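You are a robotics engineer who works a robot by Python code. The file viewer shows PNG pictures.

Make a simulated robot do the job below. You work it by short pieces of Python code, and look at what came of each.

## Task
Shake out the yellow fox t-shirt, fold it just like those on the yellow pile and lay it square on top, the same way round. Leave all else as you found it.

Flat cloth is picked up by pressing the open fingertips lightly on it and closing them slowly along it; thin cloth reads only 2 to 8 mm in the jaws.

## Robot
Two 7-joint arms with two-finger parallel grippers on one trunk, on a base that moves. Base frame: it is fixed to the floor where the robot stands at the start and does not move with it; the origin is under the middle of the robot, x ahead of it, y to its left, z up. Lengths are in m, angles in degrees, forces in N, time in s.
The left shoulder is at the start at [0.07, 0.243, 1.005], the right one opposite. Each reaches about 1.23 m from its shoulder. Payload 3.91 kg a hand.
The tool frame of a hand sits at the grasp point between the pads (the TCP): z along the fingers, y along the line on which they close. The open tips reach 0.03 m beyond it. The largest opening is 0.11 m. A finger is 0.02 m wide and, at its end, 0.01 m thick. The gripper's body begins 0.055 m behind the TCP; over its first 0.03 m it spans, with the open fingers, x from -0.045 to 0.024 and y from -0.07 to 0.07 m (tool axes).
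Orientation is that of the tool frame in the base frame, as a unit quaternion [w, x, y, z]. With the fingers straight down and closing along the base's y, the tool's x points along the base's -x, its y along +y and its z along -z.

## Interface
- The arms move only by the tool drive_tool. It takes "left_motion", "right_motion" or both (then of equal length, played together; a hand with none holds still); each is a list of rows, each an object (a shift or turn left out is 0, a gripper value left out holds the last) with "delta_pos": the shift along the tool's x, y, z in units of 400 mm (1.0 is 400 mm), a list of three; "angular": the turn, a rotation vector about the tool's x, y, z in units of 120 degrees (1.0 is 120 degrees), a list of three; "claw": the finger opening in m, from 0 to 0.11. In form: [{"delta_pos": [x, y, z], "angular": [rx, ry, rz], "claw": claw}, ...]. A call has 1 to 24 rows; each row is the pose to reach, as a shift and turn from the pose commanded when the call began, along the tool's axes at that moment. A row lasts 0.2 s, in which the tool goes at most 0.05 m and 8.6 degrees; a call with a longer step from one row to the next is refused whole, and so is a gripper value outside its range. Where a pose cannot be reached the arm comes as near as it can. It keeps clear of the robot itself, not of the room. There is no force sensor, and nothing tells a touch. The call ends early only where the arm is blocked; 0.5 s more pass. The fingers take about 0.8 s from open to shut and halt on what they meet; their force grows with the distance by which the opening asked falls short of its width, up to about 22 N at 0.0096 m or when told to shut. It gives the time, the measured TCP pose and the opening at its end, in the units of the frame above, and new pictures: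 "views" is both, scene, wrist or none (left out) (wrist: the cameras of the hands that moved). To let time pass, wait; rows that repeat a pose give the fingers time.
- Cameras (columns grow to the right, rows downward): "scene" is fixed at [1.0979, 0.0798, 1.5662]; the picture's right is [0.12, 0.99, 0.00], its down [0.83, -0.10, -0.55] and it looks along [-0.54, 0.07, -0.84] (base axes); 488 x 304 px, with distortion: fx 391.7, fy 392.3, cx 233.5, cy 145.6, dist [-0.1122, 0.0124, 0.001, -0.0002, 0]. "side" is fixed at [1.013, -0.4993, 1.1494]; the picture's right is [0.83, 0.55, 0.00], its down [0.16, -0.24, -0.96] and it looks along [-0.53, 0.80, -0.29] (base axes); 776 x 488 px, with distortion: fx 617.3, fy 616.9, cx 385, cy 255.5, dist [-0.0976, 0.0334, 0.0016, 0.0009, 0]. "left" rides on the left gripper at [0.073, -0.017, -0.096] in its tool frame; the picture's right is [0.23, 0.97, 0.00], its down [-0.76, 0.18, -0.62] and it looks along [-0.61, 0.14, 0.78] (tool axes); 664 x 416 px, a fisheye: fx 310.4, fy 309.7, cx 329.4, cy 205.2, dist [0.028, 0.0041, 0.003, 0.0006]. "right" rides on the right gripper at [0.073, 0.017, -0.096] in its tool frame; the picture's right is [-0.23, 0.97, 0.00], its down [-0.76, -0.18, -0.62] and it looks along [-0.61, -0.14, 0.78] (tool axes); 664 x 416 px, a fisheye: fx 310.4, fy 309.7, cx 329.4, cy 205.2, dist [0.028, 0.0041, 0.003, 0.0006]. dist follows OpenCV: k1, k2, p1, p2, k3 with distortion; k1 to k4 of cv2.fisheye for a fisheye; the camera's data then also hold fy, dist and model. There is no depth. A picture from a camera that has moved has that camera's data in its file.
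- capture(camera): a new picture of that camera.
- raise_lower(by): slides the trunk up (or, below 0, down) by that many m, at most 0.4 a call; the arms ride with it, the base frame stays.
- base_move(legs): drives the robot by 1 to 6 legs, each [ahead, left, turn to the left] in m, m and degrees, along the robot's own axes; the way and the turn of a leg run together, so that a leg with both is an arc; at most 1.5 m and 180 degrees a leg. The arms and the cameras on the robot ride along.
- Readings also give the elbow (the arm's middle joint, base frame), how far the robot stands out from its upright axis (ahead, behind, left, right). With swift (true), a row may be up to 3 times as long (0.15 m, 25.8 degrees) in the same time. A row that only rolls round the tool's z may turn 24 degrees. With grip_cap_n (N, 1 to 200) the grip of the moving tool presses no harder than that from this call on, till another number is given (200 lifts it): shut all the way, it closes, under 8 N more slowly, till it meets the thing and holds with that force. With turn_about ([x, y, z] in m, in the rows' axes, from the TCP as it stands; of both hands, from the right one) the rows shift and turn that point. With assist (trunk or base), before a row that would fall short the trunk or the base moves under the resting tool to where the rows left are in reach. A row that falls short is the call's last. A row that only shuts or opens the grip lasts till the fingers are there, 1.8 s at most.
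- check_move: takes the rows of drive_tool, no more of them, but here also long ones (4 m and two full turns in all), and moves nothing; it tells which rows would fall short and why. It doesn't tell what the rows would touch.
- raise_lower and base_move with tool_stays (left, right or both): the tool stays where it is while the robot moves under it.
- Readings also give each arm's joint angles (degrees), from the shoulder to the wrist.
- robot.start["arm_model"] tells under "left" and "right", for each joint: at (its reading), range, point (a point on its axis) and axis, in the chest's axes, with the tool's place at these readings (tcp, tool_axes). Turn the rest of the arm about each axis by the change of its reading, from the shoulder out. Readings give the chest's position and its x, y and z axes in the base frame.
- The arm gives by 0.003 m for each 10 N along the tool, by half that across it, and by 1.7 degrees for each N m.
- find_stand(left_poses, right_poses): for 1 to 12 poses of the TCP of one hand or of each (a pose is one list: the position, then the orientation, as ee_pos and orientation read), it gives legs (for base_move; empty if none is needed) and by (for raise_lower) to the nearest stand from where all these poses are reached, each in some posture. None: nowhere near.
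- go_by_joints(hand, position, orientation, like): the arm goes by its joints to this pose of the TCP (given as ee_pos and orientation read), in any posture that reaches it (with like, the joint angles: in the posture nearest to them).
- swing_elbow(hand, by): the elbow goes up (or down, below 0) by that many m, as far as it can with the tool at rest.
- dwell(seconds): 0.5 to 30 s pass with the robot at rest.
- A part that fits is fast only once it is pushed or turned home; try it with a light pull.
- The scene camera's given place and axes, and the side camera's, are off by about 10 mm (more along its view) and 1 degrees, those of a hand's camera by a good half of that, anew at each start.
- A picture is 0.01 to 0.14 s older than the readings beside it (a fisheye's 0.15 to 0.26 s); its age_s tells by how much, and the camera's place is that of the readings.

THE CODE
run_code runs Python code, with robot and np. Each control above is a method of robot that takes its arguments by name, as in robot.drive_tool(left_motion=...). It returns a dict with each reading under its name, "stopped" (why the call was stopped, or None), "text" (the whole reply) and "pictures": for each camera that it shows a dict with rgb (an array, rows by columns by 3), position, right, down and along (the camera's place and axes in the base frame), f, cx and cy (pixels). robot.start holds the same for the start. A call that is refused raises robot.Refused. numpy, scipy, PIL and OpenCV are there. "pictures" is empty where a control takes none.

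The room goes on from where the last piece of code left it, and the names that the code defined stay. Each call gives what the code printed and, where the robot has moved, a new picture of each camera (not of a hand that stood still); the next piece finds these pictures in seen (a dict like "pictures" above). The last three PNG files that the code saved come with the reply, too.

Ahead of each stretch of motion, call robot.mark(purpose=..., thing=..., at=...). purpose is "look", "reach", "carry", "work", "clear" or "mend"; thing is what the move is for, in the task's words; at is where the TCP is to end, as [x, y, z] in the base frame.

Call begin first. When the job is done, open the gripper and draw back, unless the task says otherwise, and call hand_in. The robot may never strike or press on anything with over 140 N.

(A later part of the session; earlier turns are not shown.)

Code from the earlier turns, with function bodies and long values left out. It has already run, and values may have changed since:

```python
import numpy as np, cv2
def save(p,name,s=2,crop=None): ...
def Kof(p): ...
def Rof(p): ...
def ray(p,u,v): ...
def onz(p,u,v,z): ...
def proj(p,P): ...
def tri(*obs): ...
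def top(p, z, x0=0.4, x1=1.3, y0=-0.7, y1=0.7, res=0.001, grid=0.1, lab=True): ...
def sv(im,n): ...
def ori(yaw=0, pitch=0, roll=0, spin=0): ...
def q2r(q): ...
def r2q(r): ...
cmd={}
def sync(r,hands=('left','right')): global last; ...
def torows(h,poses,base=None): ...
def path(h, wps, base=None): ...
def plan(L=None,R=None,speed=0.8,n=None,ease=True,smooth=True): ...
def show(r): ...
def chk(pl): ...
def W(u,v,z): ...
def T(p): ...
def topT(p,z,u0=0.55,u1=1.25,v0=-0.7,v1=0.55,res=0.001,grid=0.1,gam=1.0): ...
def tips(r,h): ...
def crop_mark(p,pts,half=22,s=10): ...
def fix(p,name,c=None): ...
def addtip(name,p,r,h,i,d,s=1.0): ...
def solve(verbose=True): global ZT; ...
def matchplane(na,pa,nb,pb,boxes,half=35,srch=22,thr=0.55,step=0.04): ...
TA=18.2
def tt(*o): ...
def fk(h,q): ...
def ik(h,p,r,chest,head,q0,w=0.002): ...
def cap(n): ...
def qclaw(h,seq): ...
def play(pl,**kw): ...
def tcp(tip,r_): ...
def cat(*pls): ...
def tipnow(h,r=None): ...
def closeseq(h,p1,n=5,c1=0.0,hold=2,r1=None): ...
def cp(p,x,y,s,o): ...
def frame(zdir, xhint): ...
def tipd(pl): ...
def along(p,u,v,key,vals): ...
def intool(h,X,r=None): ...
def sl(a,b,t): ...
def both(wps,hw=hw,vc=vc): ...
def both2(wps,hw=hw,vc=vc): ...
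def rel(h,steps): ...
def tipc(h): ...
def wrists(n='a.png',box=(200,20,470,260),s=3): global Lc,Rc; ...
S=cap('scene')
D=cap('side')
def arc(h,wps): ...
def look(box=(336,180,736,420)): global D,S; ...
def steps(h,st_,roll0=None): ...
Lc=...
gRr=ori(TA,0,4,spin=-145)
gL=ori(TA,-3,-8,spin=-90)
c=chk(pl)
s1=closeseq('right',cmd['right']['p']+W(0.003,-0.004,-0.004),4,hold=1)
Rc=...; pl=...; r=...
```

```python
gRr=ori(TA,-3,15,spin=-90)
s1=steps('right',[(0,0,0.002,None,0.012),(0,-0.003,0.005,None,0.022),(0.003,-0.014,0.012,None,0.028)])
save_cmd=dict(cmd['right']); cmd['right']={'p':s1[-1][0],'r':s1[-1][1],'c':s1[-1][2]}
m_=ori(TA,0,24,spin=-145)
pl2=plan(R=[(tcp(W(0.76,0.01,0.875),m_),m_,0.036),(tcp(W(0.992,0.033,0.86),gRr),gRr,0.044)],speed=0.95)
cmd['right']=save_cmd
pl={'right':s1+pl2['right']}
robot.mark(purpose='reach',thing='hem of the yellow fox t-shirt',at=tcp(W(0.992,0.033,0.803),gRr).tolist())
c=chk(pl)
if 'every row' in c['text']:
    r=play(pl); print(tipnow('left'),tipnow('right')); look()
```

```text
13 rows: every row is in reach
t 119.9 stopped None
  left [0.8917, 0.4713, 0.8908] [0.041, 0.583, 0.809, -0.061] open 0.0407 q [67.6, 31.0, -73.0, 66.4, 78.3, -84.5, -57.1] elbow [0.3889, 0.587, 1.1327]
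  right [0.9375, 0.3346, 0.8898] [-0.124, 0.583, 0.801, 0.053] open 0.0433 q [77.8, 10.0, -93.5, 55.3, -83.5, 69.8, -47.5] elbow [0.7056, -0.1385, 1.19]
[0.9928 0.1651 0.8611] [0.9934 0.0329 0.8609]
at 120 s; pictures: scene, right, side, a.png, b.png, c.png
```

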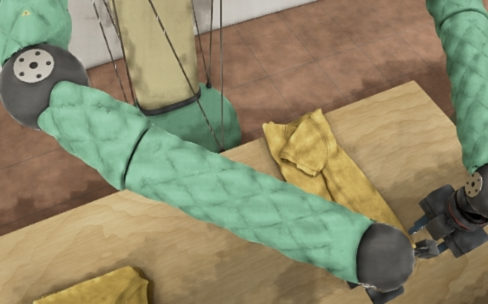

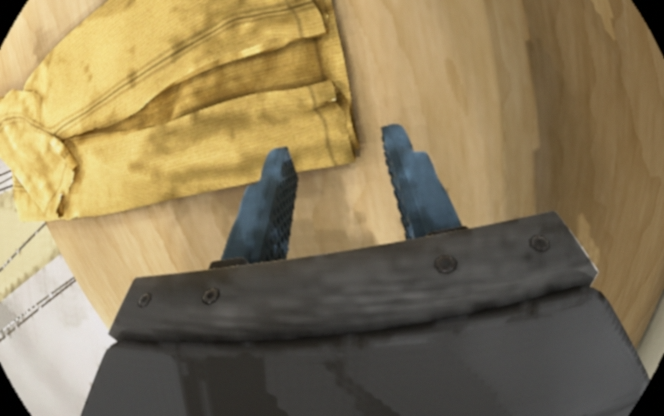

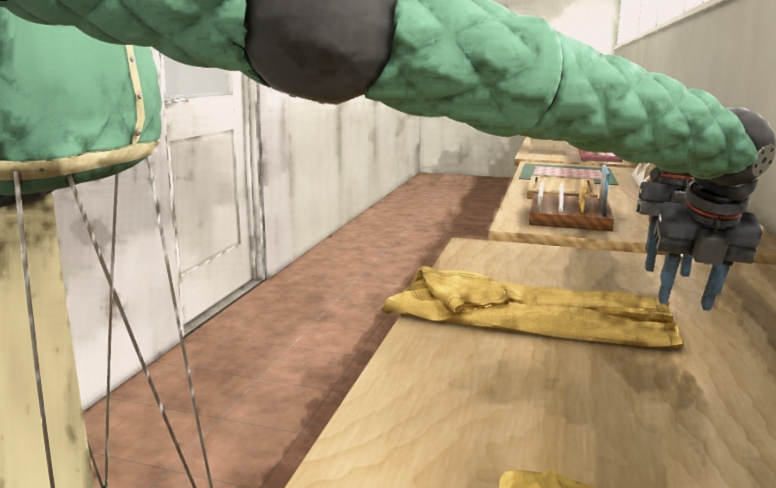

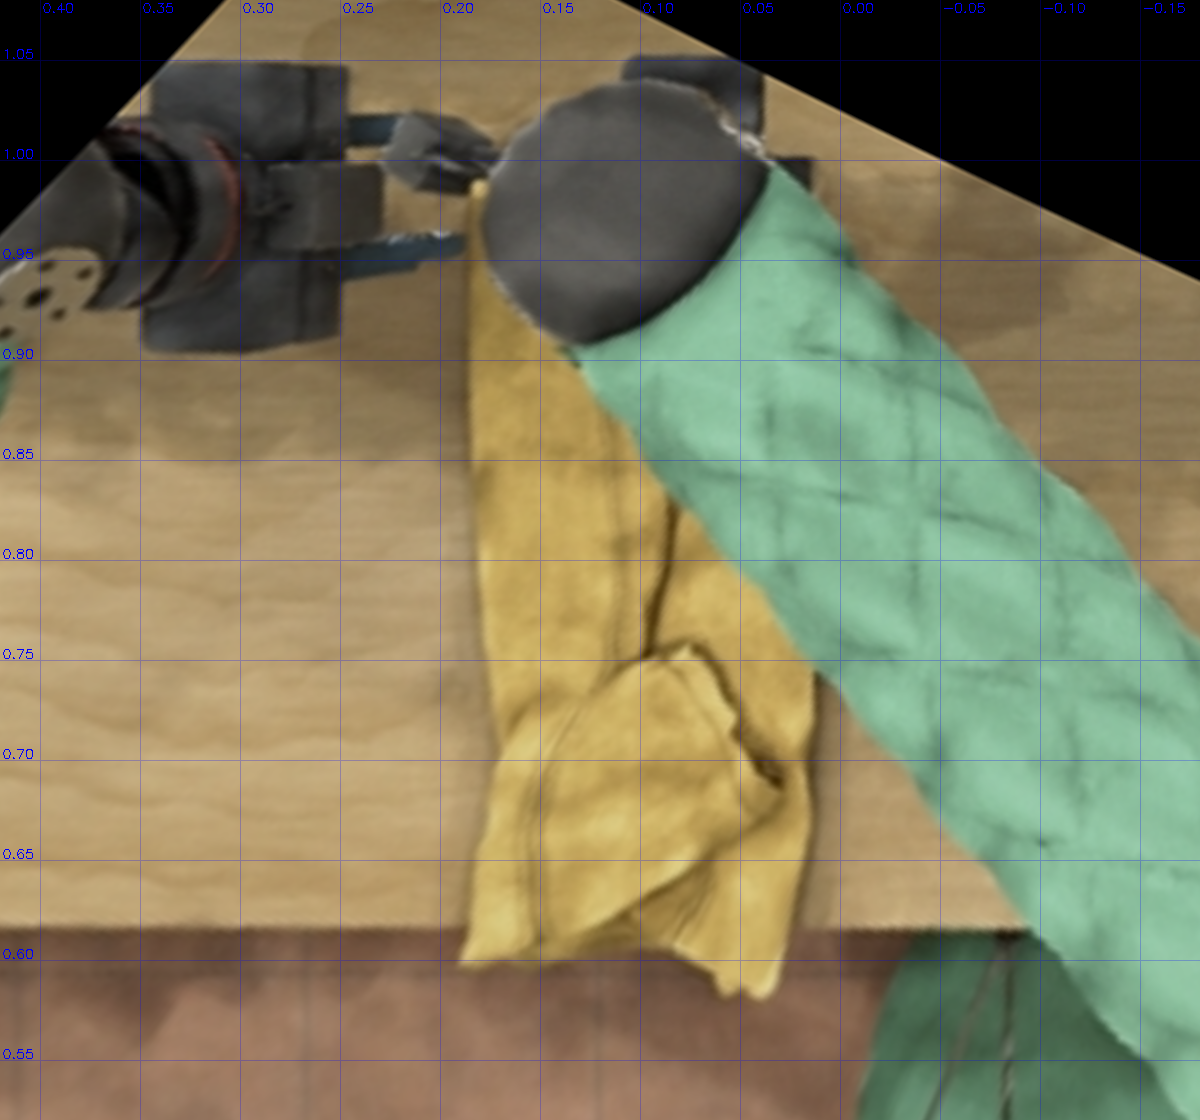

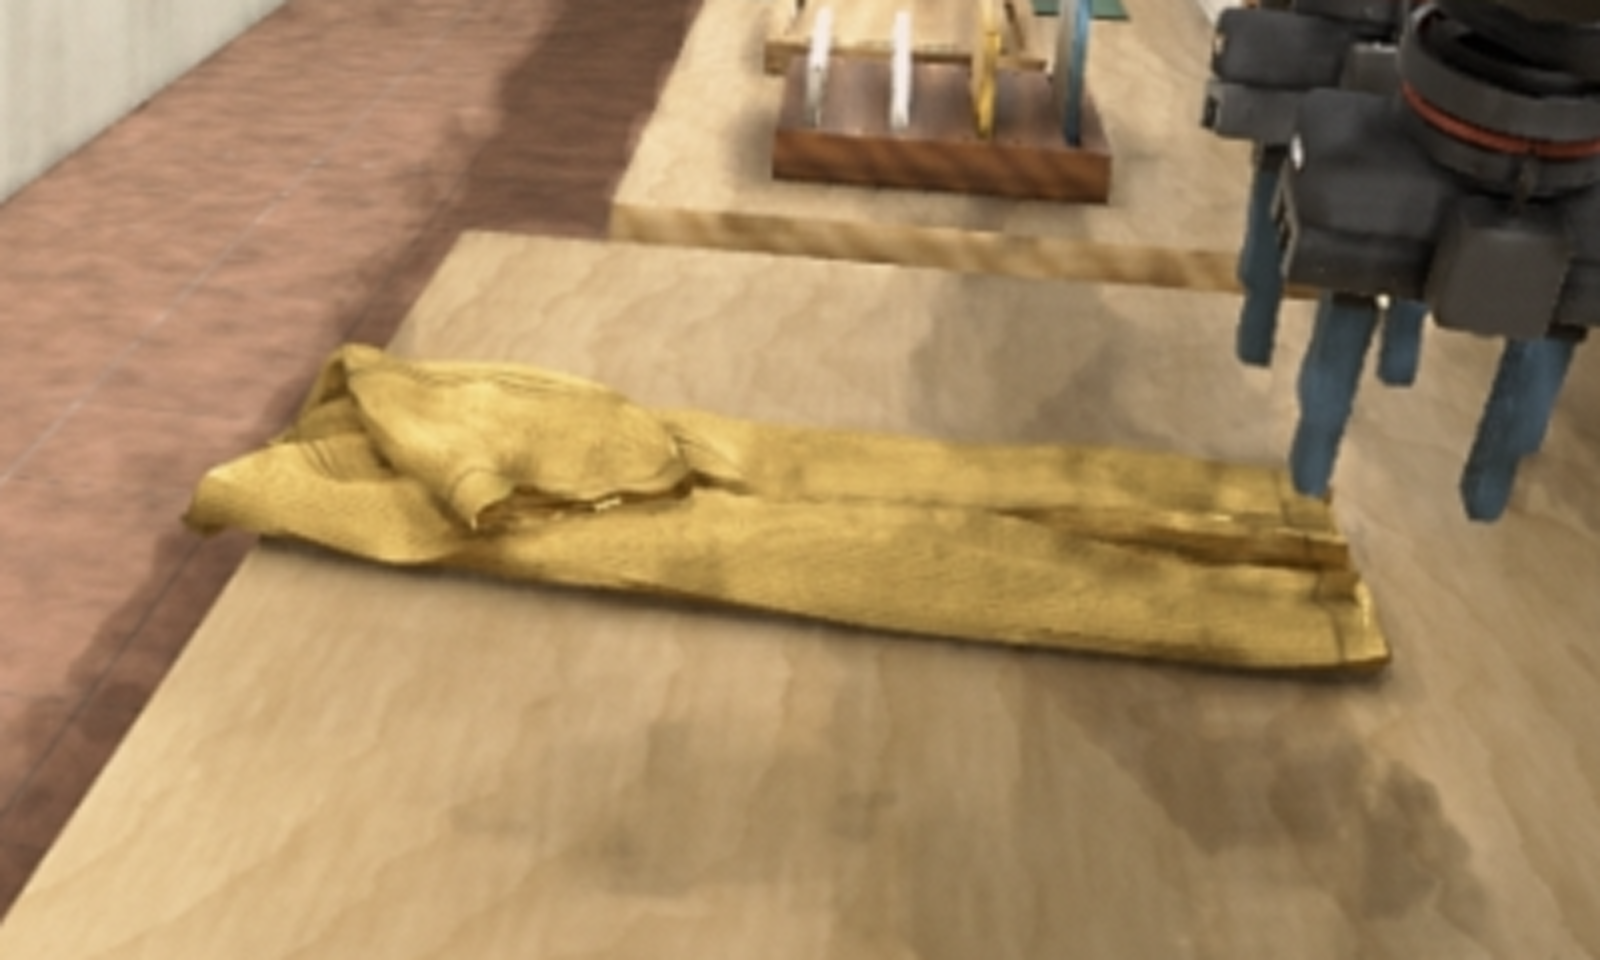

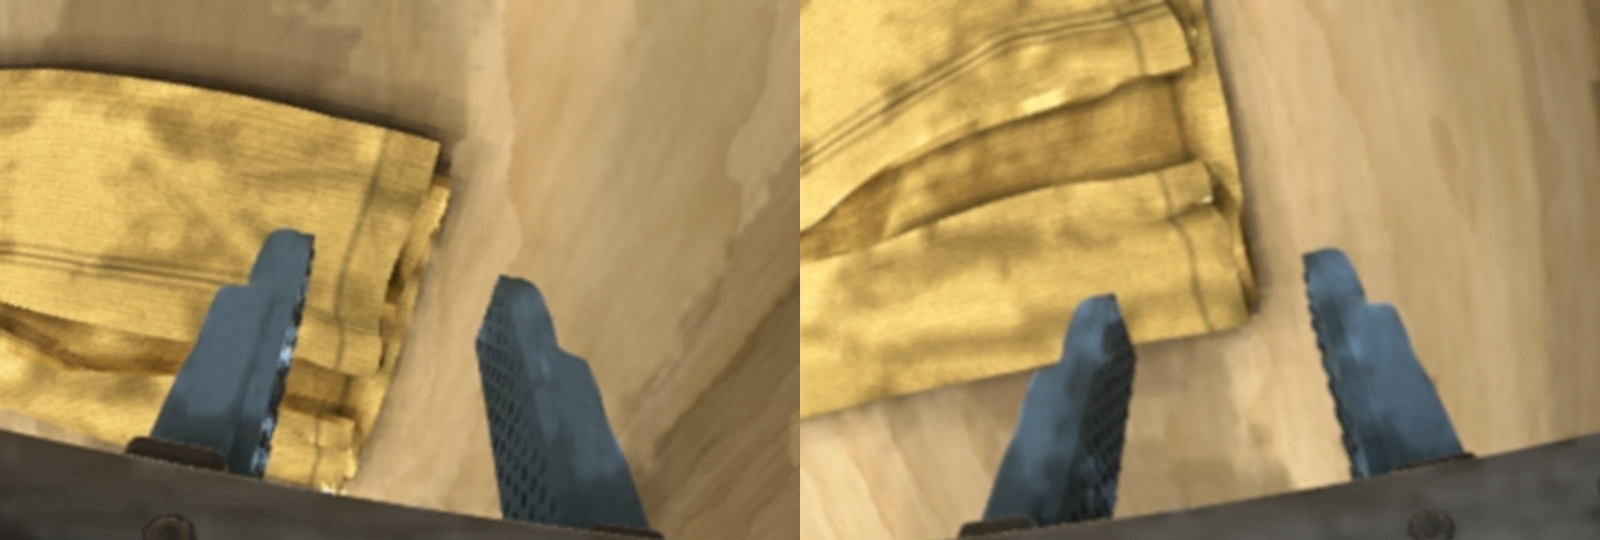

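```python
gRr=ori(TA,-5,14,spin=-90); gL=ori(TA,-5,-8,spin=-90)
pl={'left':[(tcp(W(0.991,0.164,z),gL),gL,0.046) for z in (0.838,0.816,0.807,0.8035)],'right':[(tcp(W(0.990,0.034,z),gRr),gRr,0.048) for z in (0.838,0.817,0.808,0.8042)]}
r=play(pl); print(tipnow('left'),tipnow('right')); wrists('a.png')
```

```text
t 121.0 stopped None
  left [0.8919, 0.4697, 0.8349] [0.031, 0.583, 0.808, -0.075] open 0.0455 q [65.0, 28.3, -73.0, 60.6, 77.8, -83.0, -60.2] elbow [0.3996, 0.5671, 1.1087]
  right [0.9342, 0.3353, 0.8341] [-0.124, 0.585, 0.801, 0.038] open 0.0473 q [74.7, 7.2, -94.2, 49.4, -83.7, 69.2, -50.4] elbow [0.6948, -0.117, 1.1592]
[0.9914 0.1635 0.8053] [0.9897 0.0341 0.8051]
at 121 s; pictures: scene, right, left, side, a.png
```

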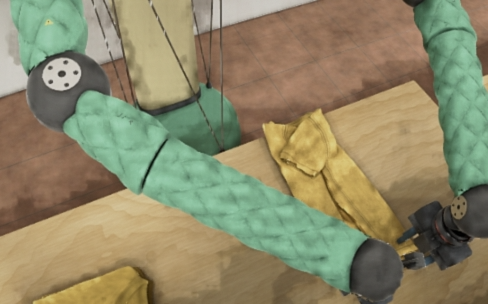

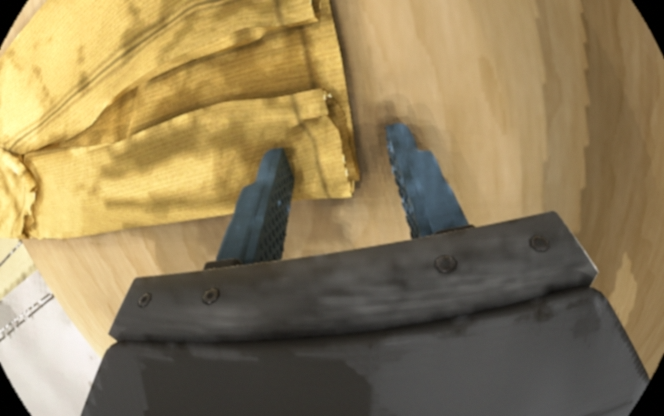

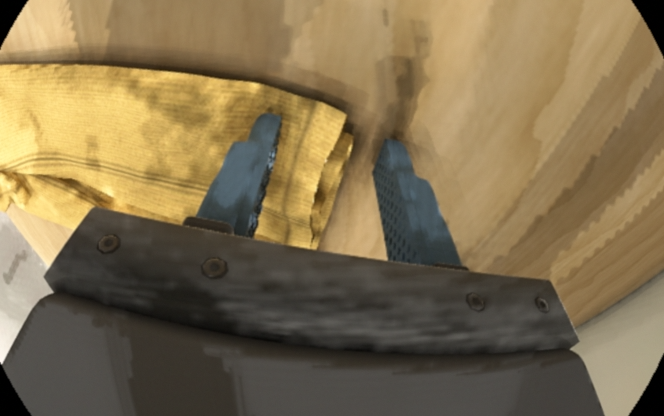

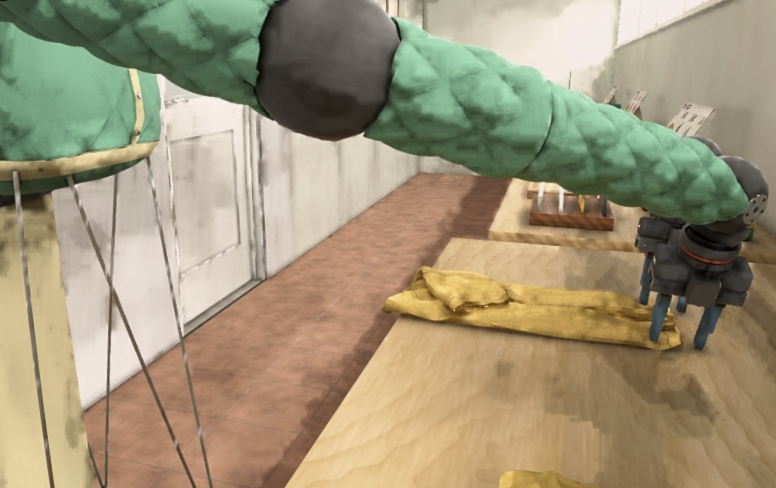

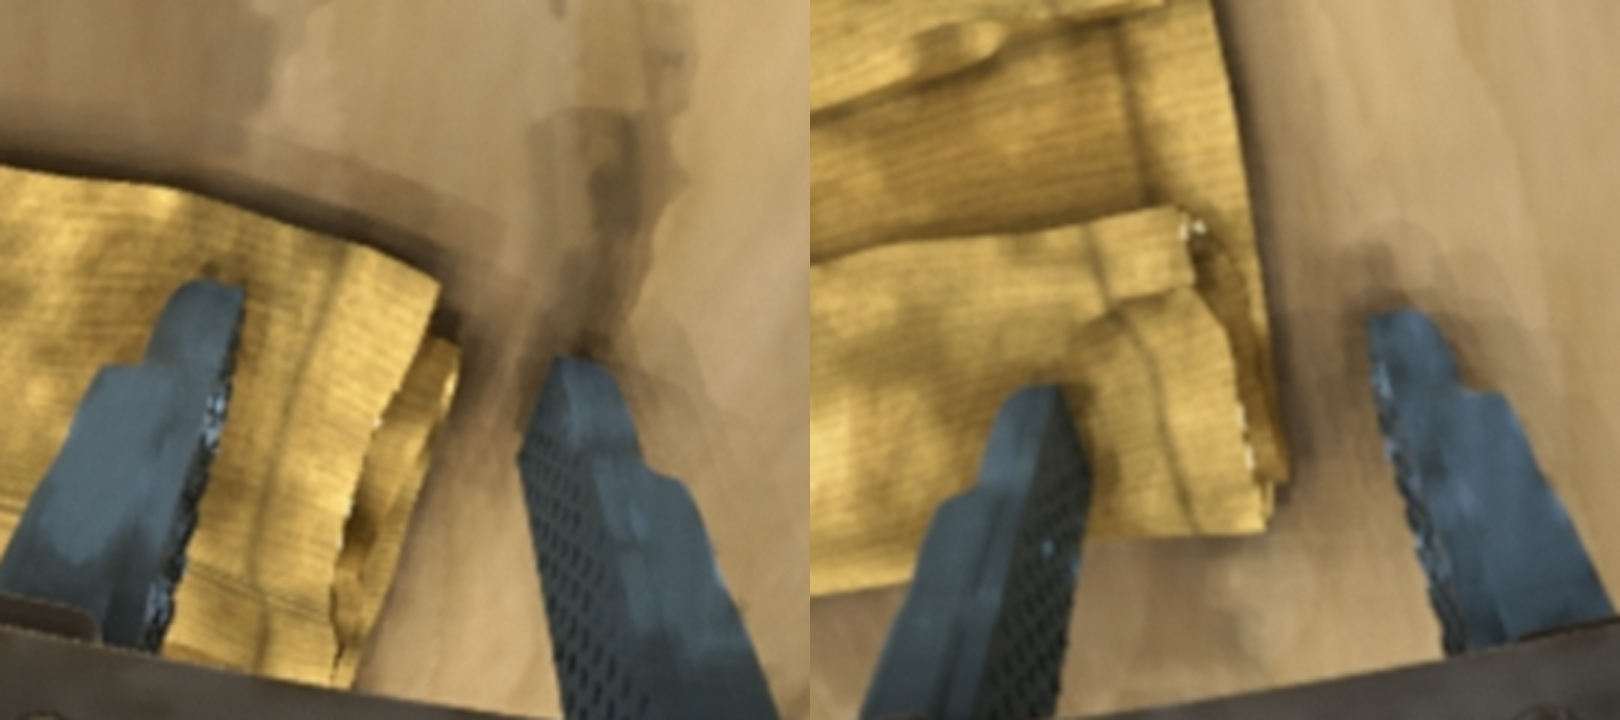

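```python
look()
print(cmd)
```

```text
{'left': {'p': array([0.89135501, 0.47009434, 0.83309499]), 'r': Rotation.from_matrix(array([[-0.32081821,  0.94635712, -0.03852114],
                            [ 0.93693845,  0.31114639, -0.15916742],
                            [-0.13864351, -0.08715574, -0.9864998 ]])), 'c': 0.046}, 'right': {'p': array([0.93452985, 0.33540844, 0.8331981 ]), 'r': Rotation.from_matrix(array([[-0.28302719,  0.94635712, -0.15589679],
                            [ 0.92833937,  0.31114639,  0.20340586],
                            [ 0.24100131, -0.08715574, -0.96660346]])), 'c': 0.048}}
at 121 s; pictures: a.png, b.png, c.png
```

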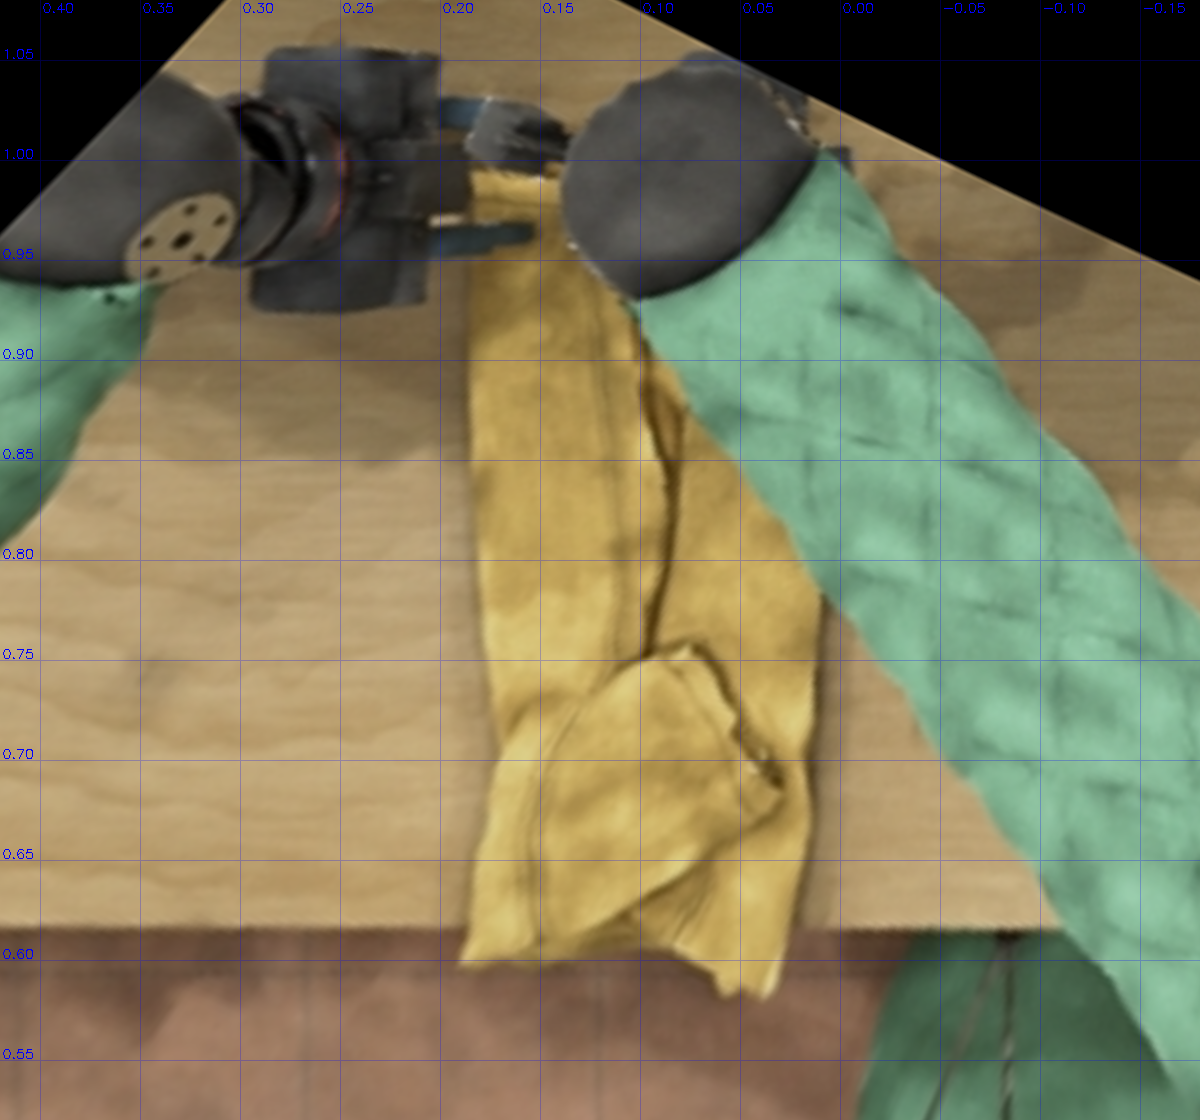

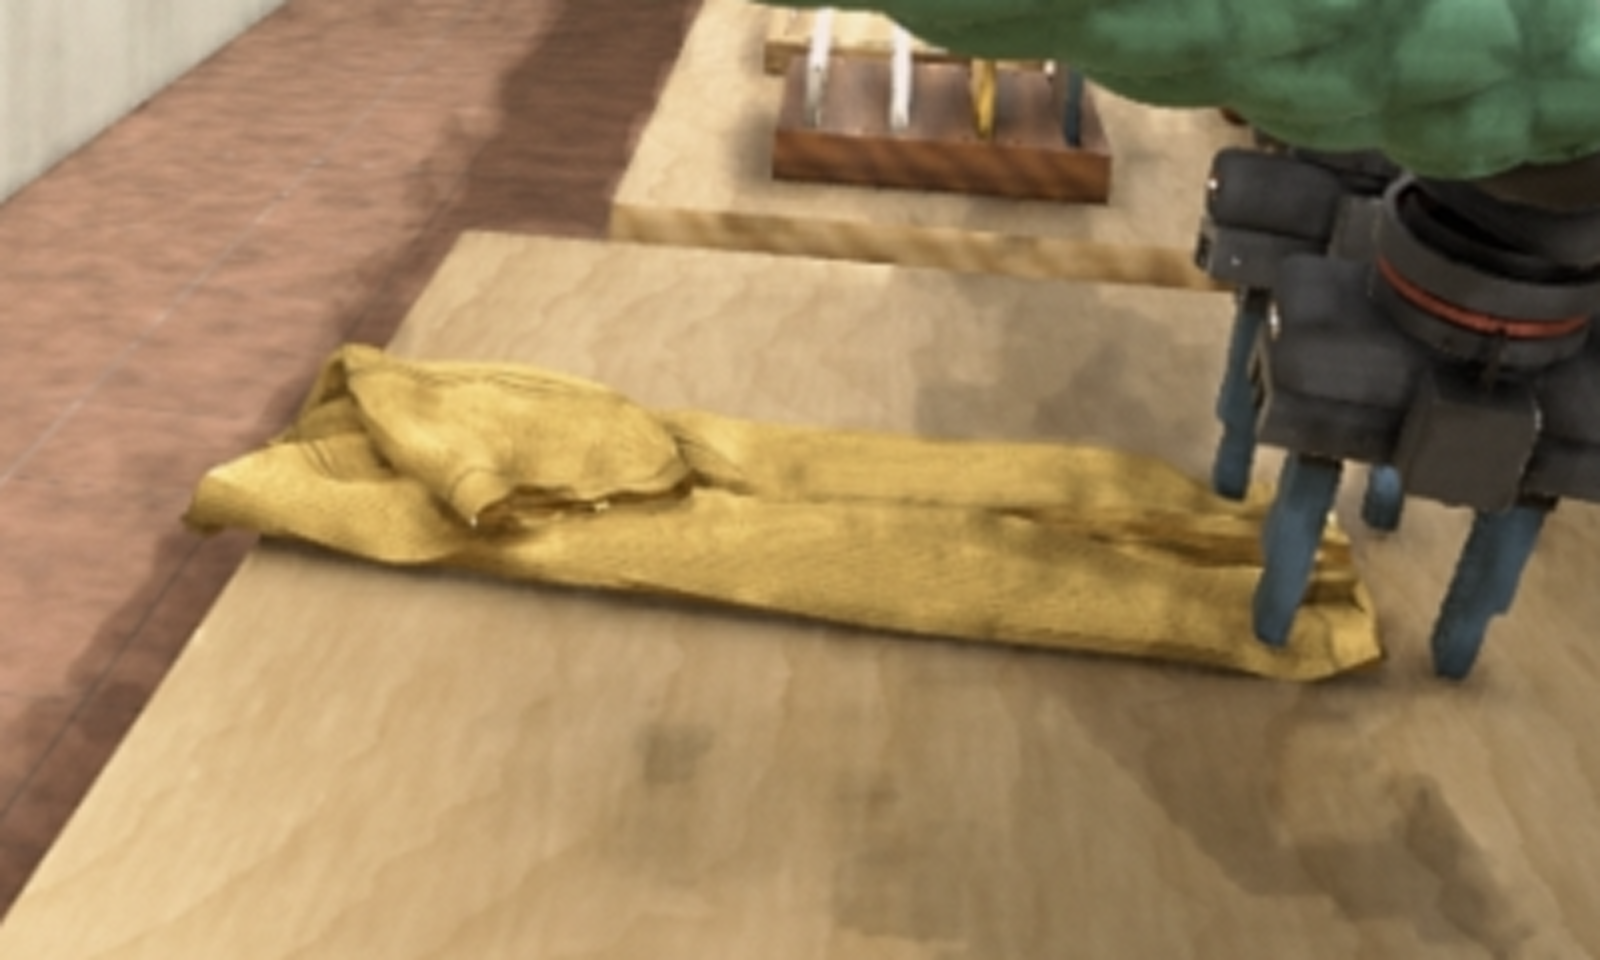

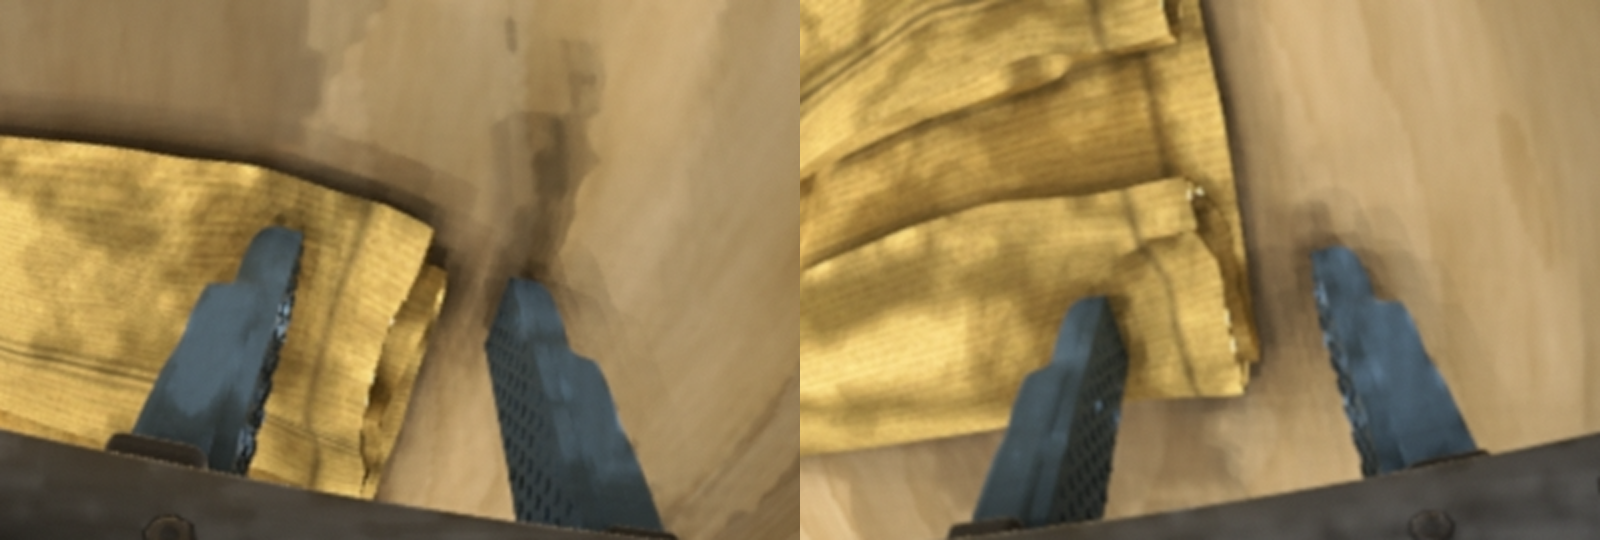

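```python
robot.mark(purpose='reach',thing='hem of the yellow fox t-shirt',at=list(map(float,cmd['left']['p']+W(-0.018,0,-0.001))))
pl={h:closeseq(h,cmd[h]['p']+W(-0.018,0,-0.001),6,hold=2) for h in ('left','right')}
r=play(pl)
print(tipnow('left'),tipnow('right'))
look()
```

```text
t 122.7 stopped None
  left [0.8759, 0.4639, 0.8338] [0.033, 0.583, 0.808, -0.076] open 0.0042 q [64.6, 30.2, -73.9, 64.6, 78.3, -82.3, -58.2] elbow [0.3861, 0.5799, 1.1063]
  right [0.9189, 0.3292, 0.8335] [-0.124, 0.585, 0.801, 0.035] open 0.0036 q [74.8, 9.0, -94.7, 53.9, -84.5, 68.8, -47.6] elbow [0.7001, -0.1327, 1.1603]
[0.9745 0.1629 0.8042] [0.9731 0.0329 0.8045]
at 123 s; pictures: scene, right, left, side, a.png, b.png, c.png
```

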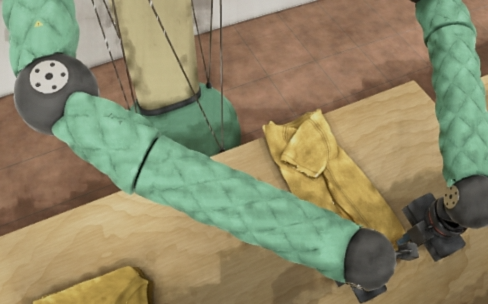

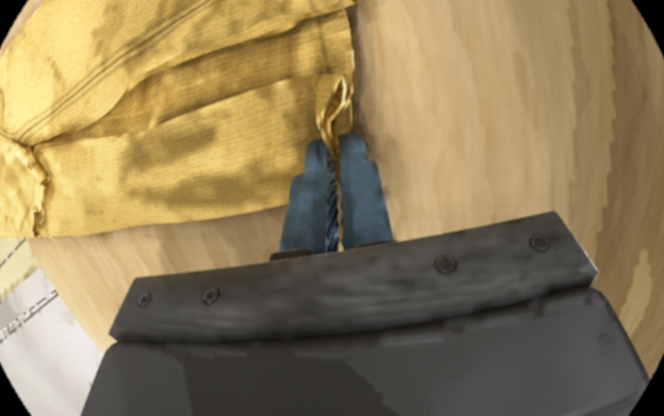

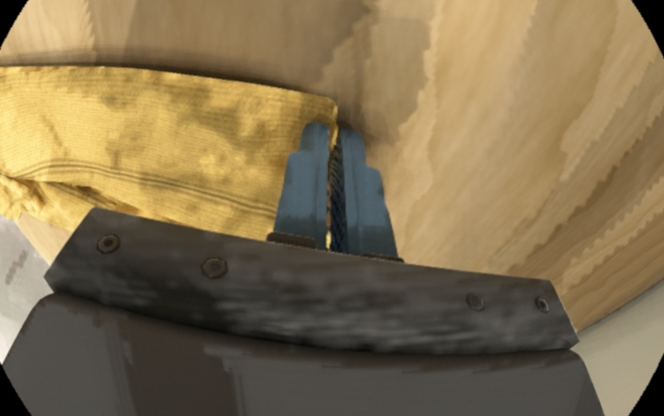

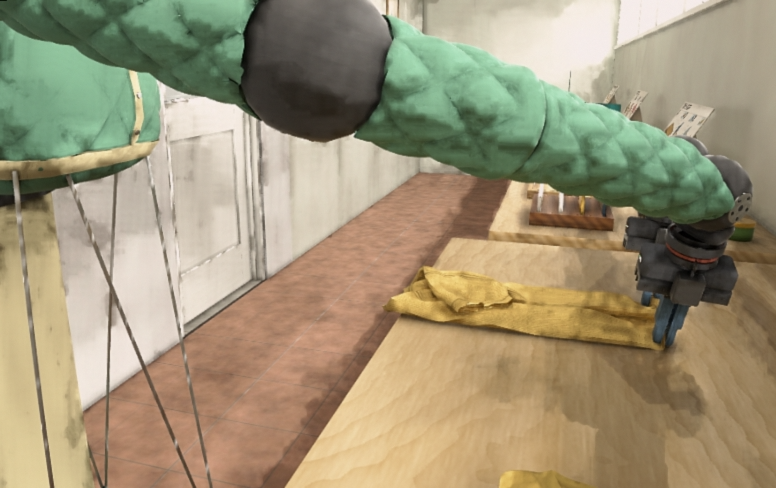

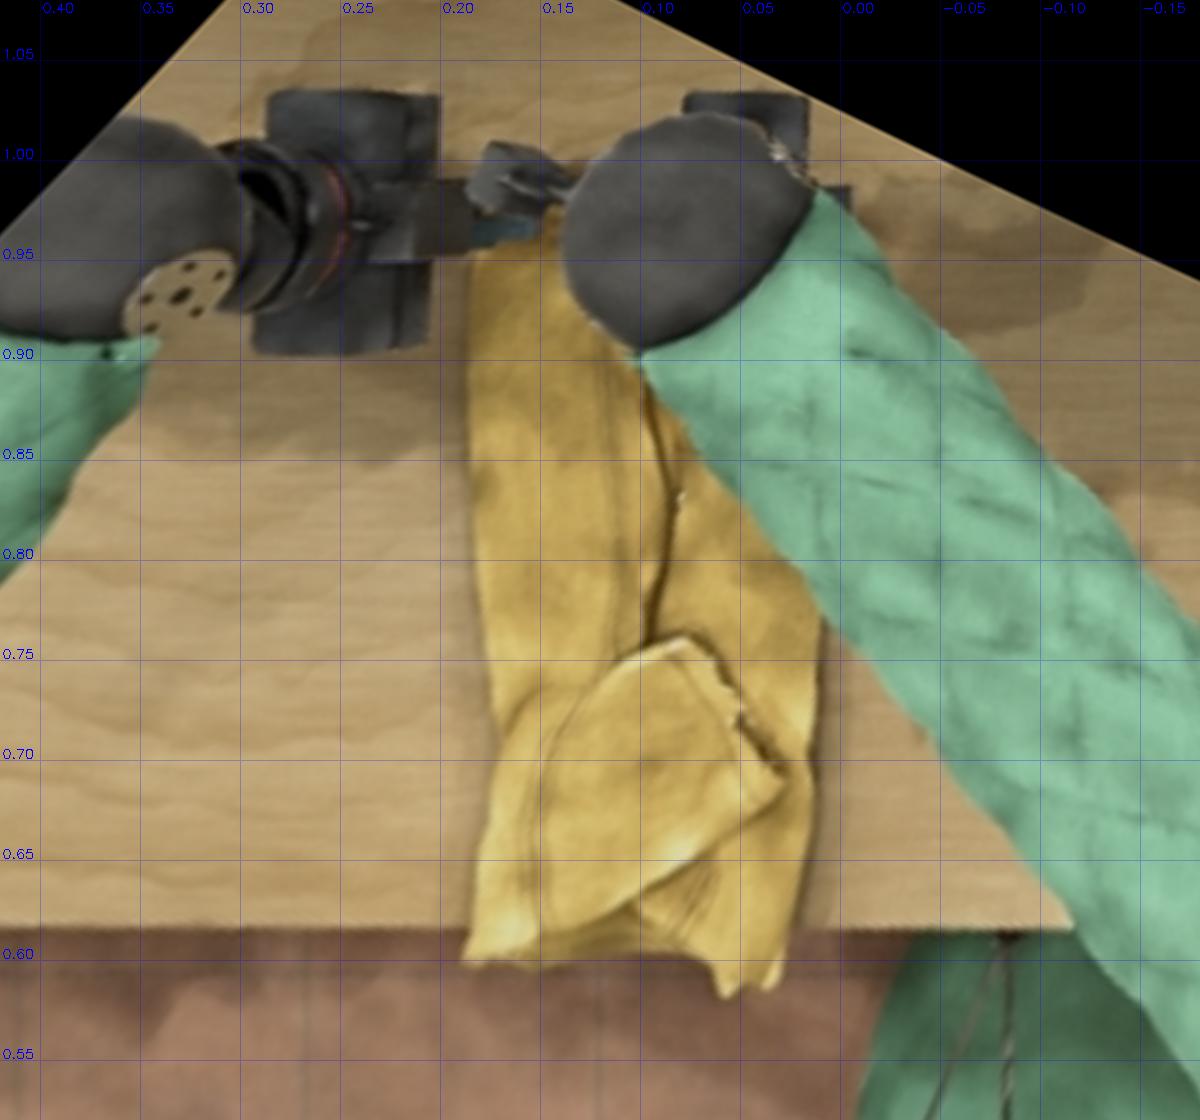

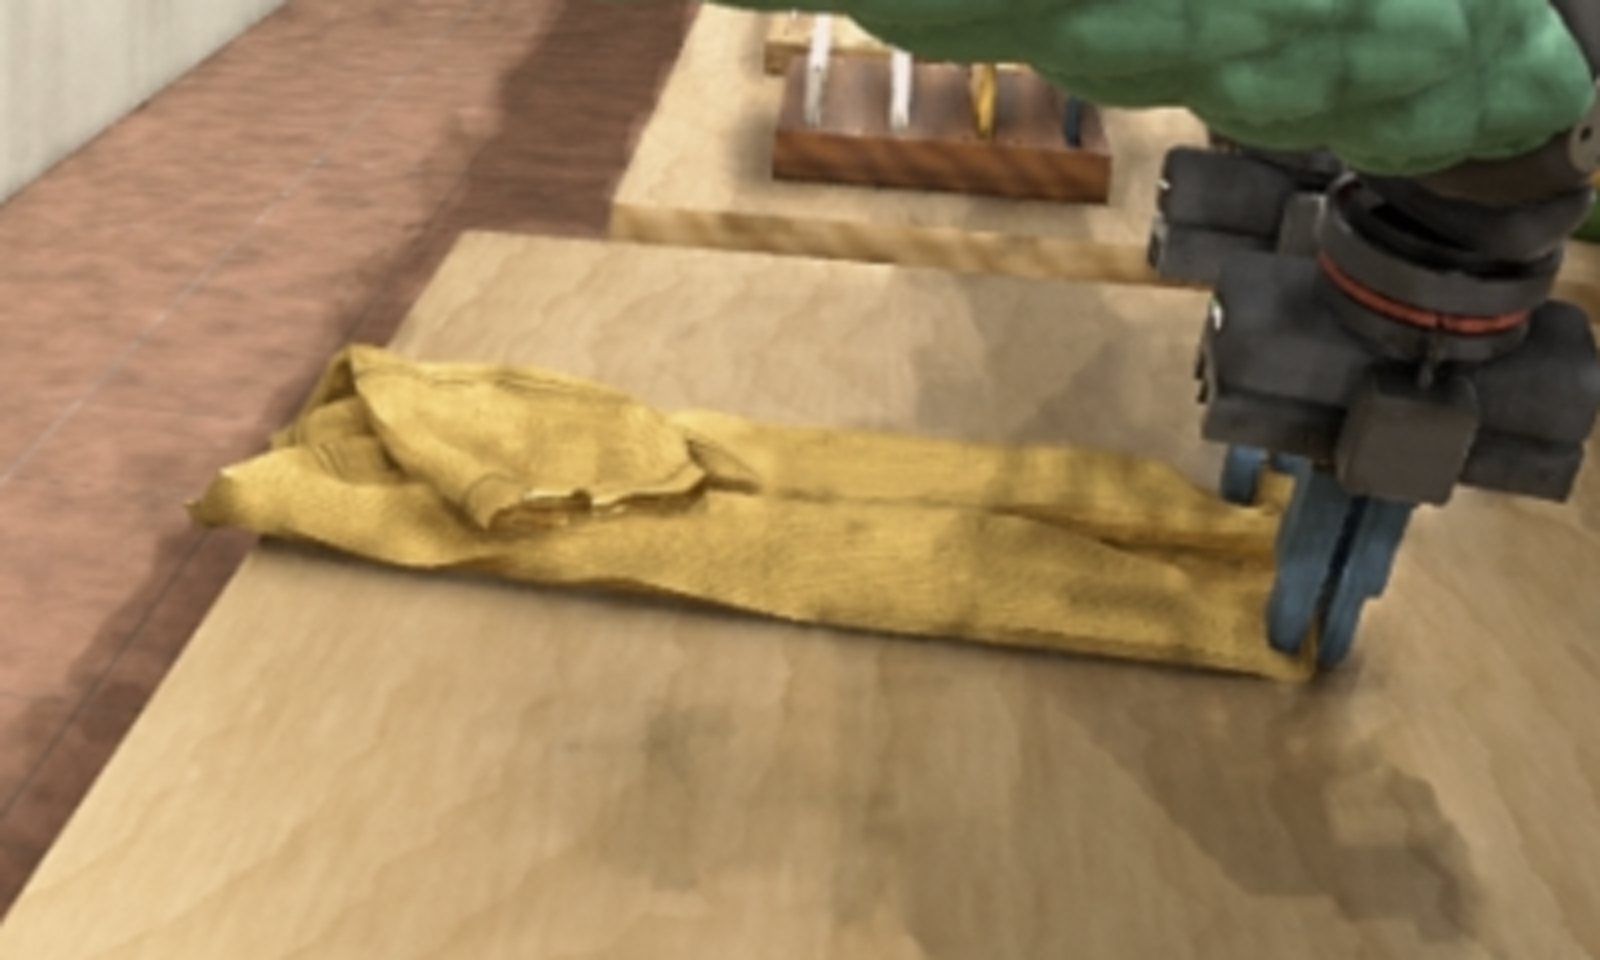

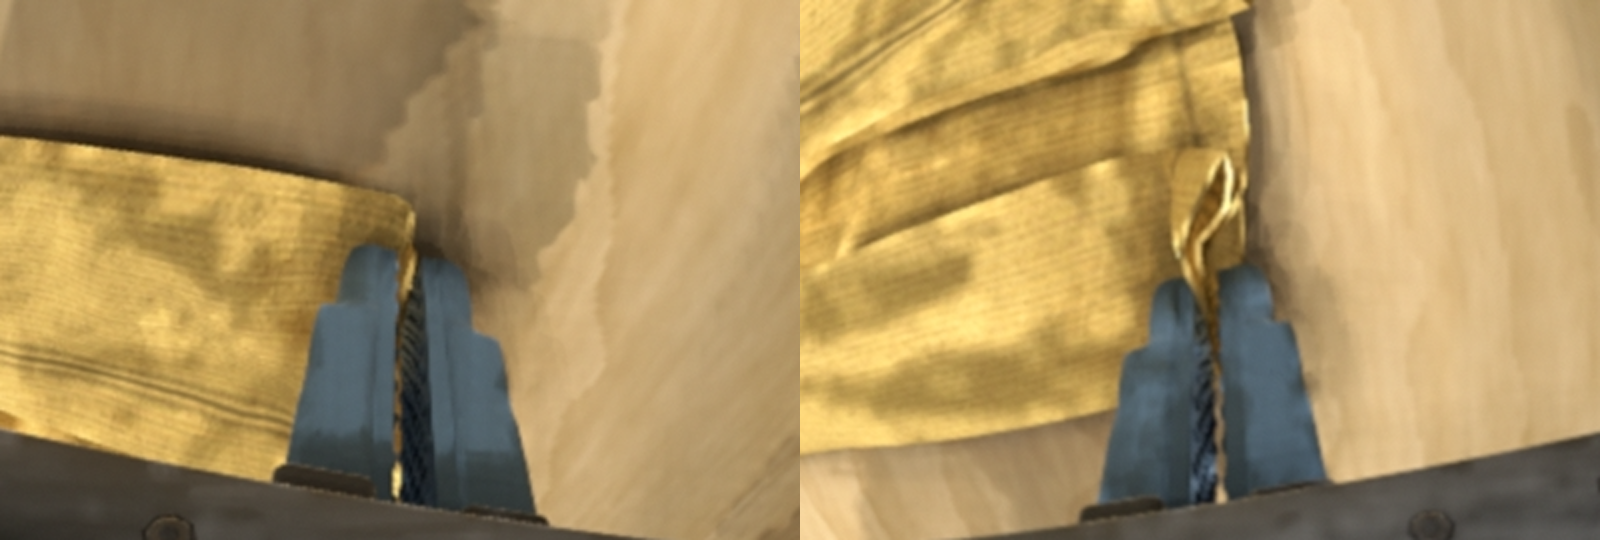

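```python
def fold2(wps):
    L=[];R=[]
    for u,z,pt in wps:
        gl=ori(TA,pt,-8,spin=-90); gr=ori(TA,pt,14,spin=-90)
        L.append((tcp(W(u,0.164,z),gl),gl,0.0)); R.append((tcp(W(u,0.034,z),gr),gr,0.0))
    return dict(L=L,R=R)
robot.mark(purpose='work',thing='fold the t-shirt in half, hem to shoulders',at=list(map(float,W(0.60,0.164,0.87))))
pl=plan(**fold2([(0.968,0.835,-3),(0.945,0.875,2),(0.905,0.915,8)]),speed=0.55)
c=chk(pl)
if 'every row' in c['text']:
    r=play(pl); look(box=(336,130,736,400))
```

```text
7 rows: every row is in reach
t 124.6 stopped None
  left [0.8045, 0.4401, 0.9425] [0.098, 0.588, 0.803, 0.013] open 0.0042 q [65.4, 42.5, -72.0, 91.7, 71.7, -79.6, -44.2] elbow [0.3043, 0.6611, 1.1396]
  right [0.8501, 0.3059, 0.9446] [-0.059, 0.574, 0.806, 0.129] open 0.0036 q [83.5, 20.0, -98.7, 83.3, -96.4, 61.9, -26.5] elbow [0.7225, -0.2313, 1.2391]
at 125 s; pictures: scene, right, left, side, a.png, b.png, c.png
```

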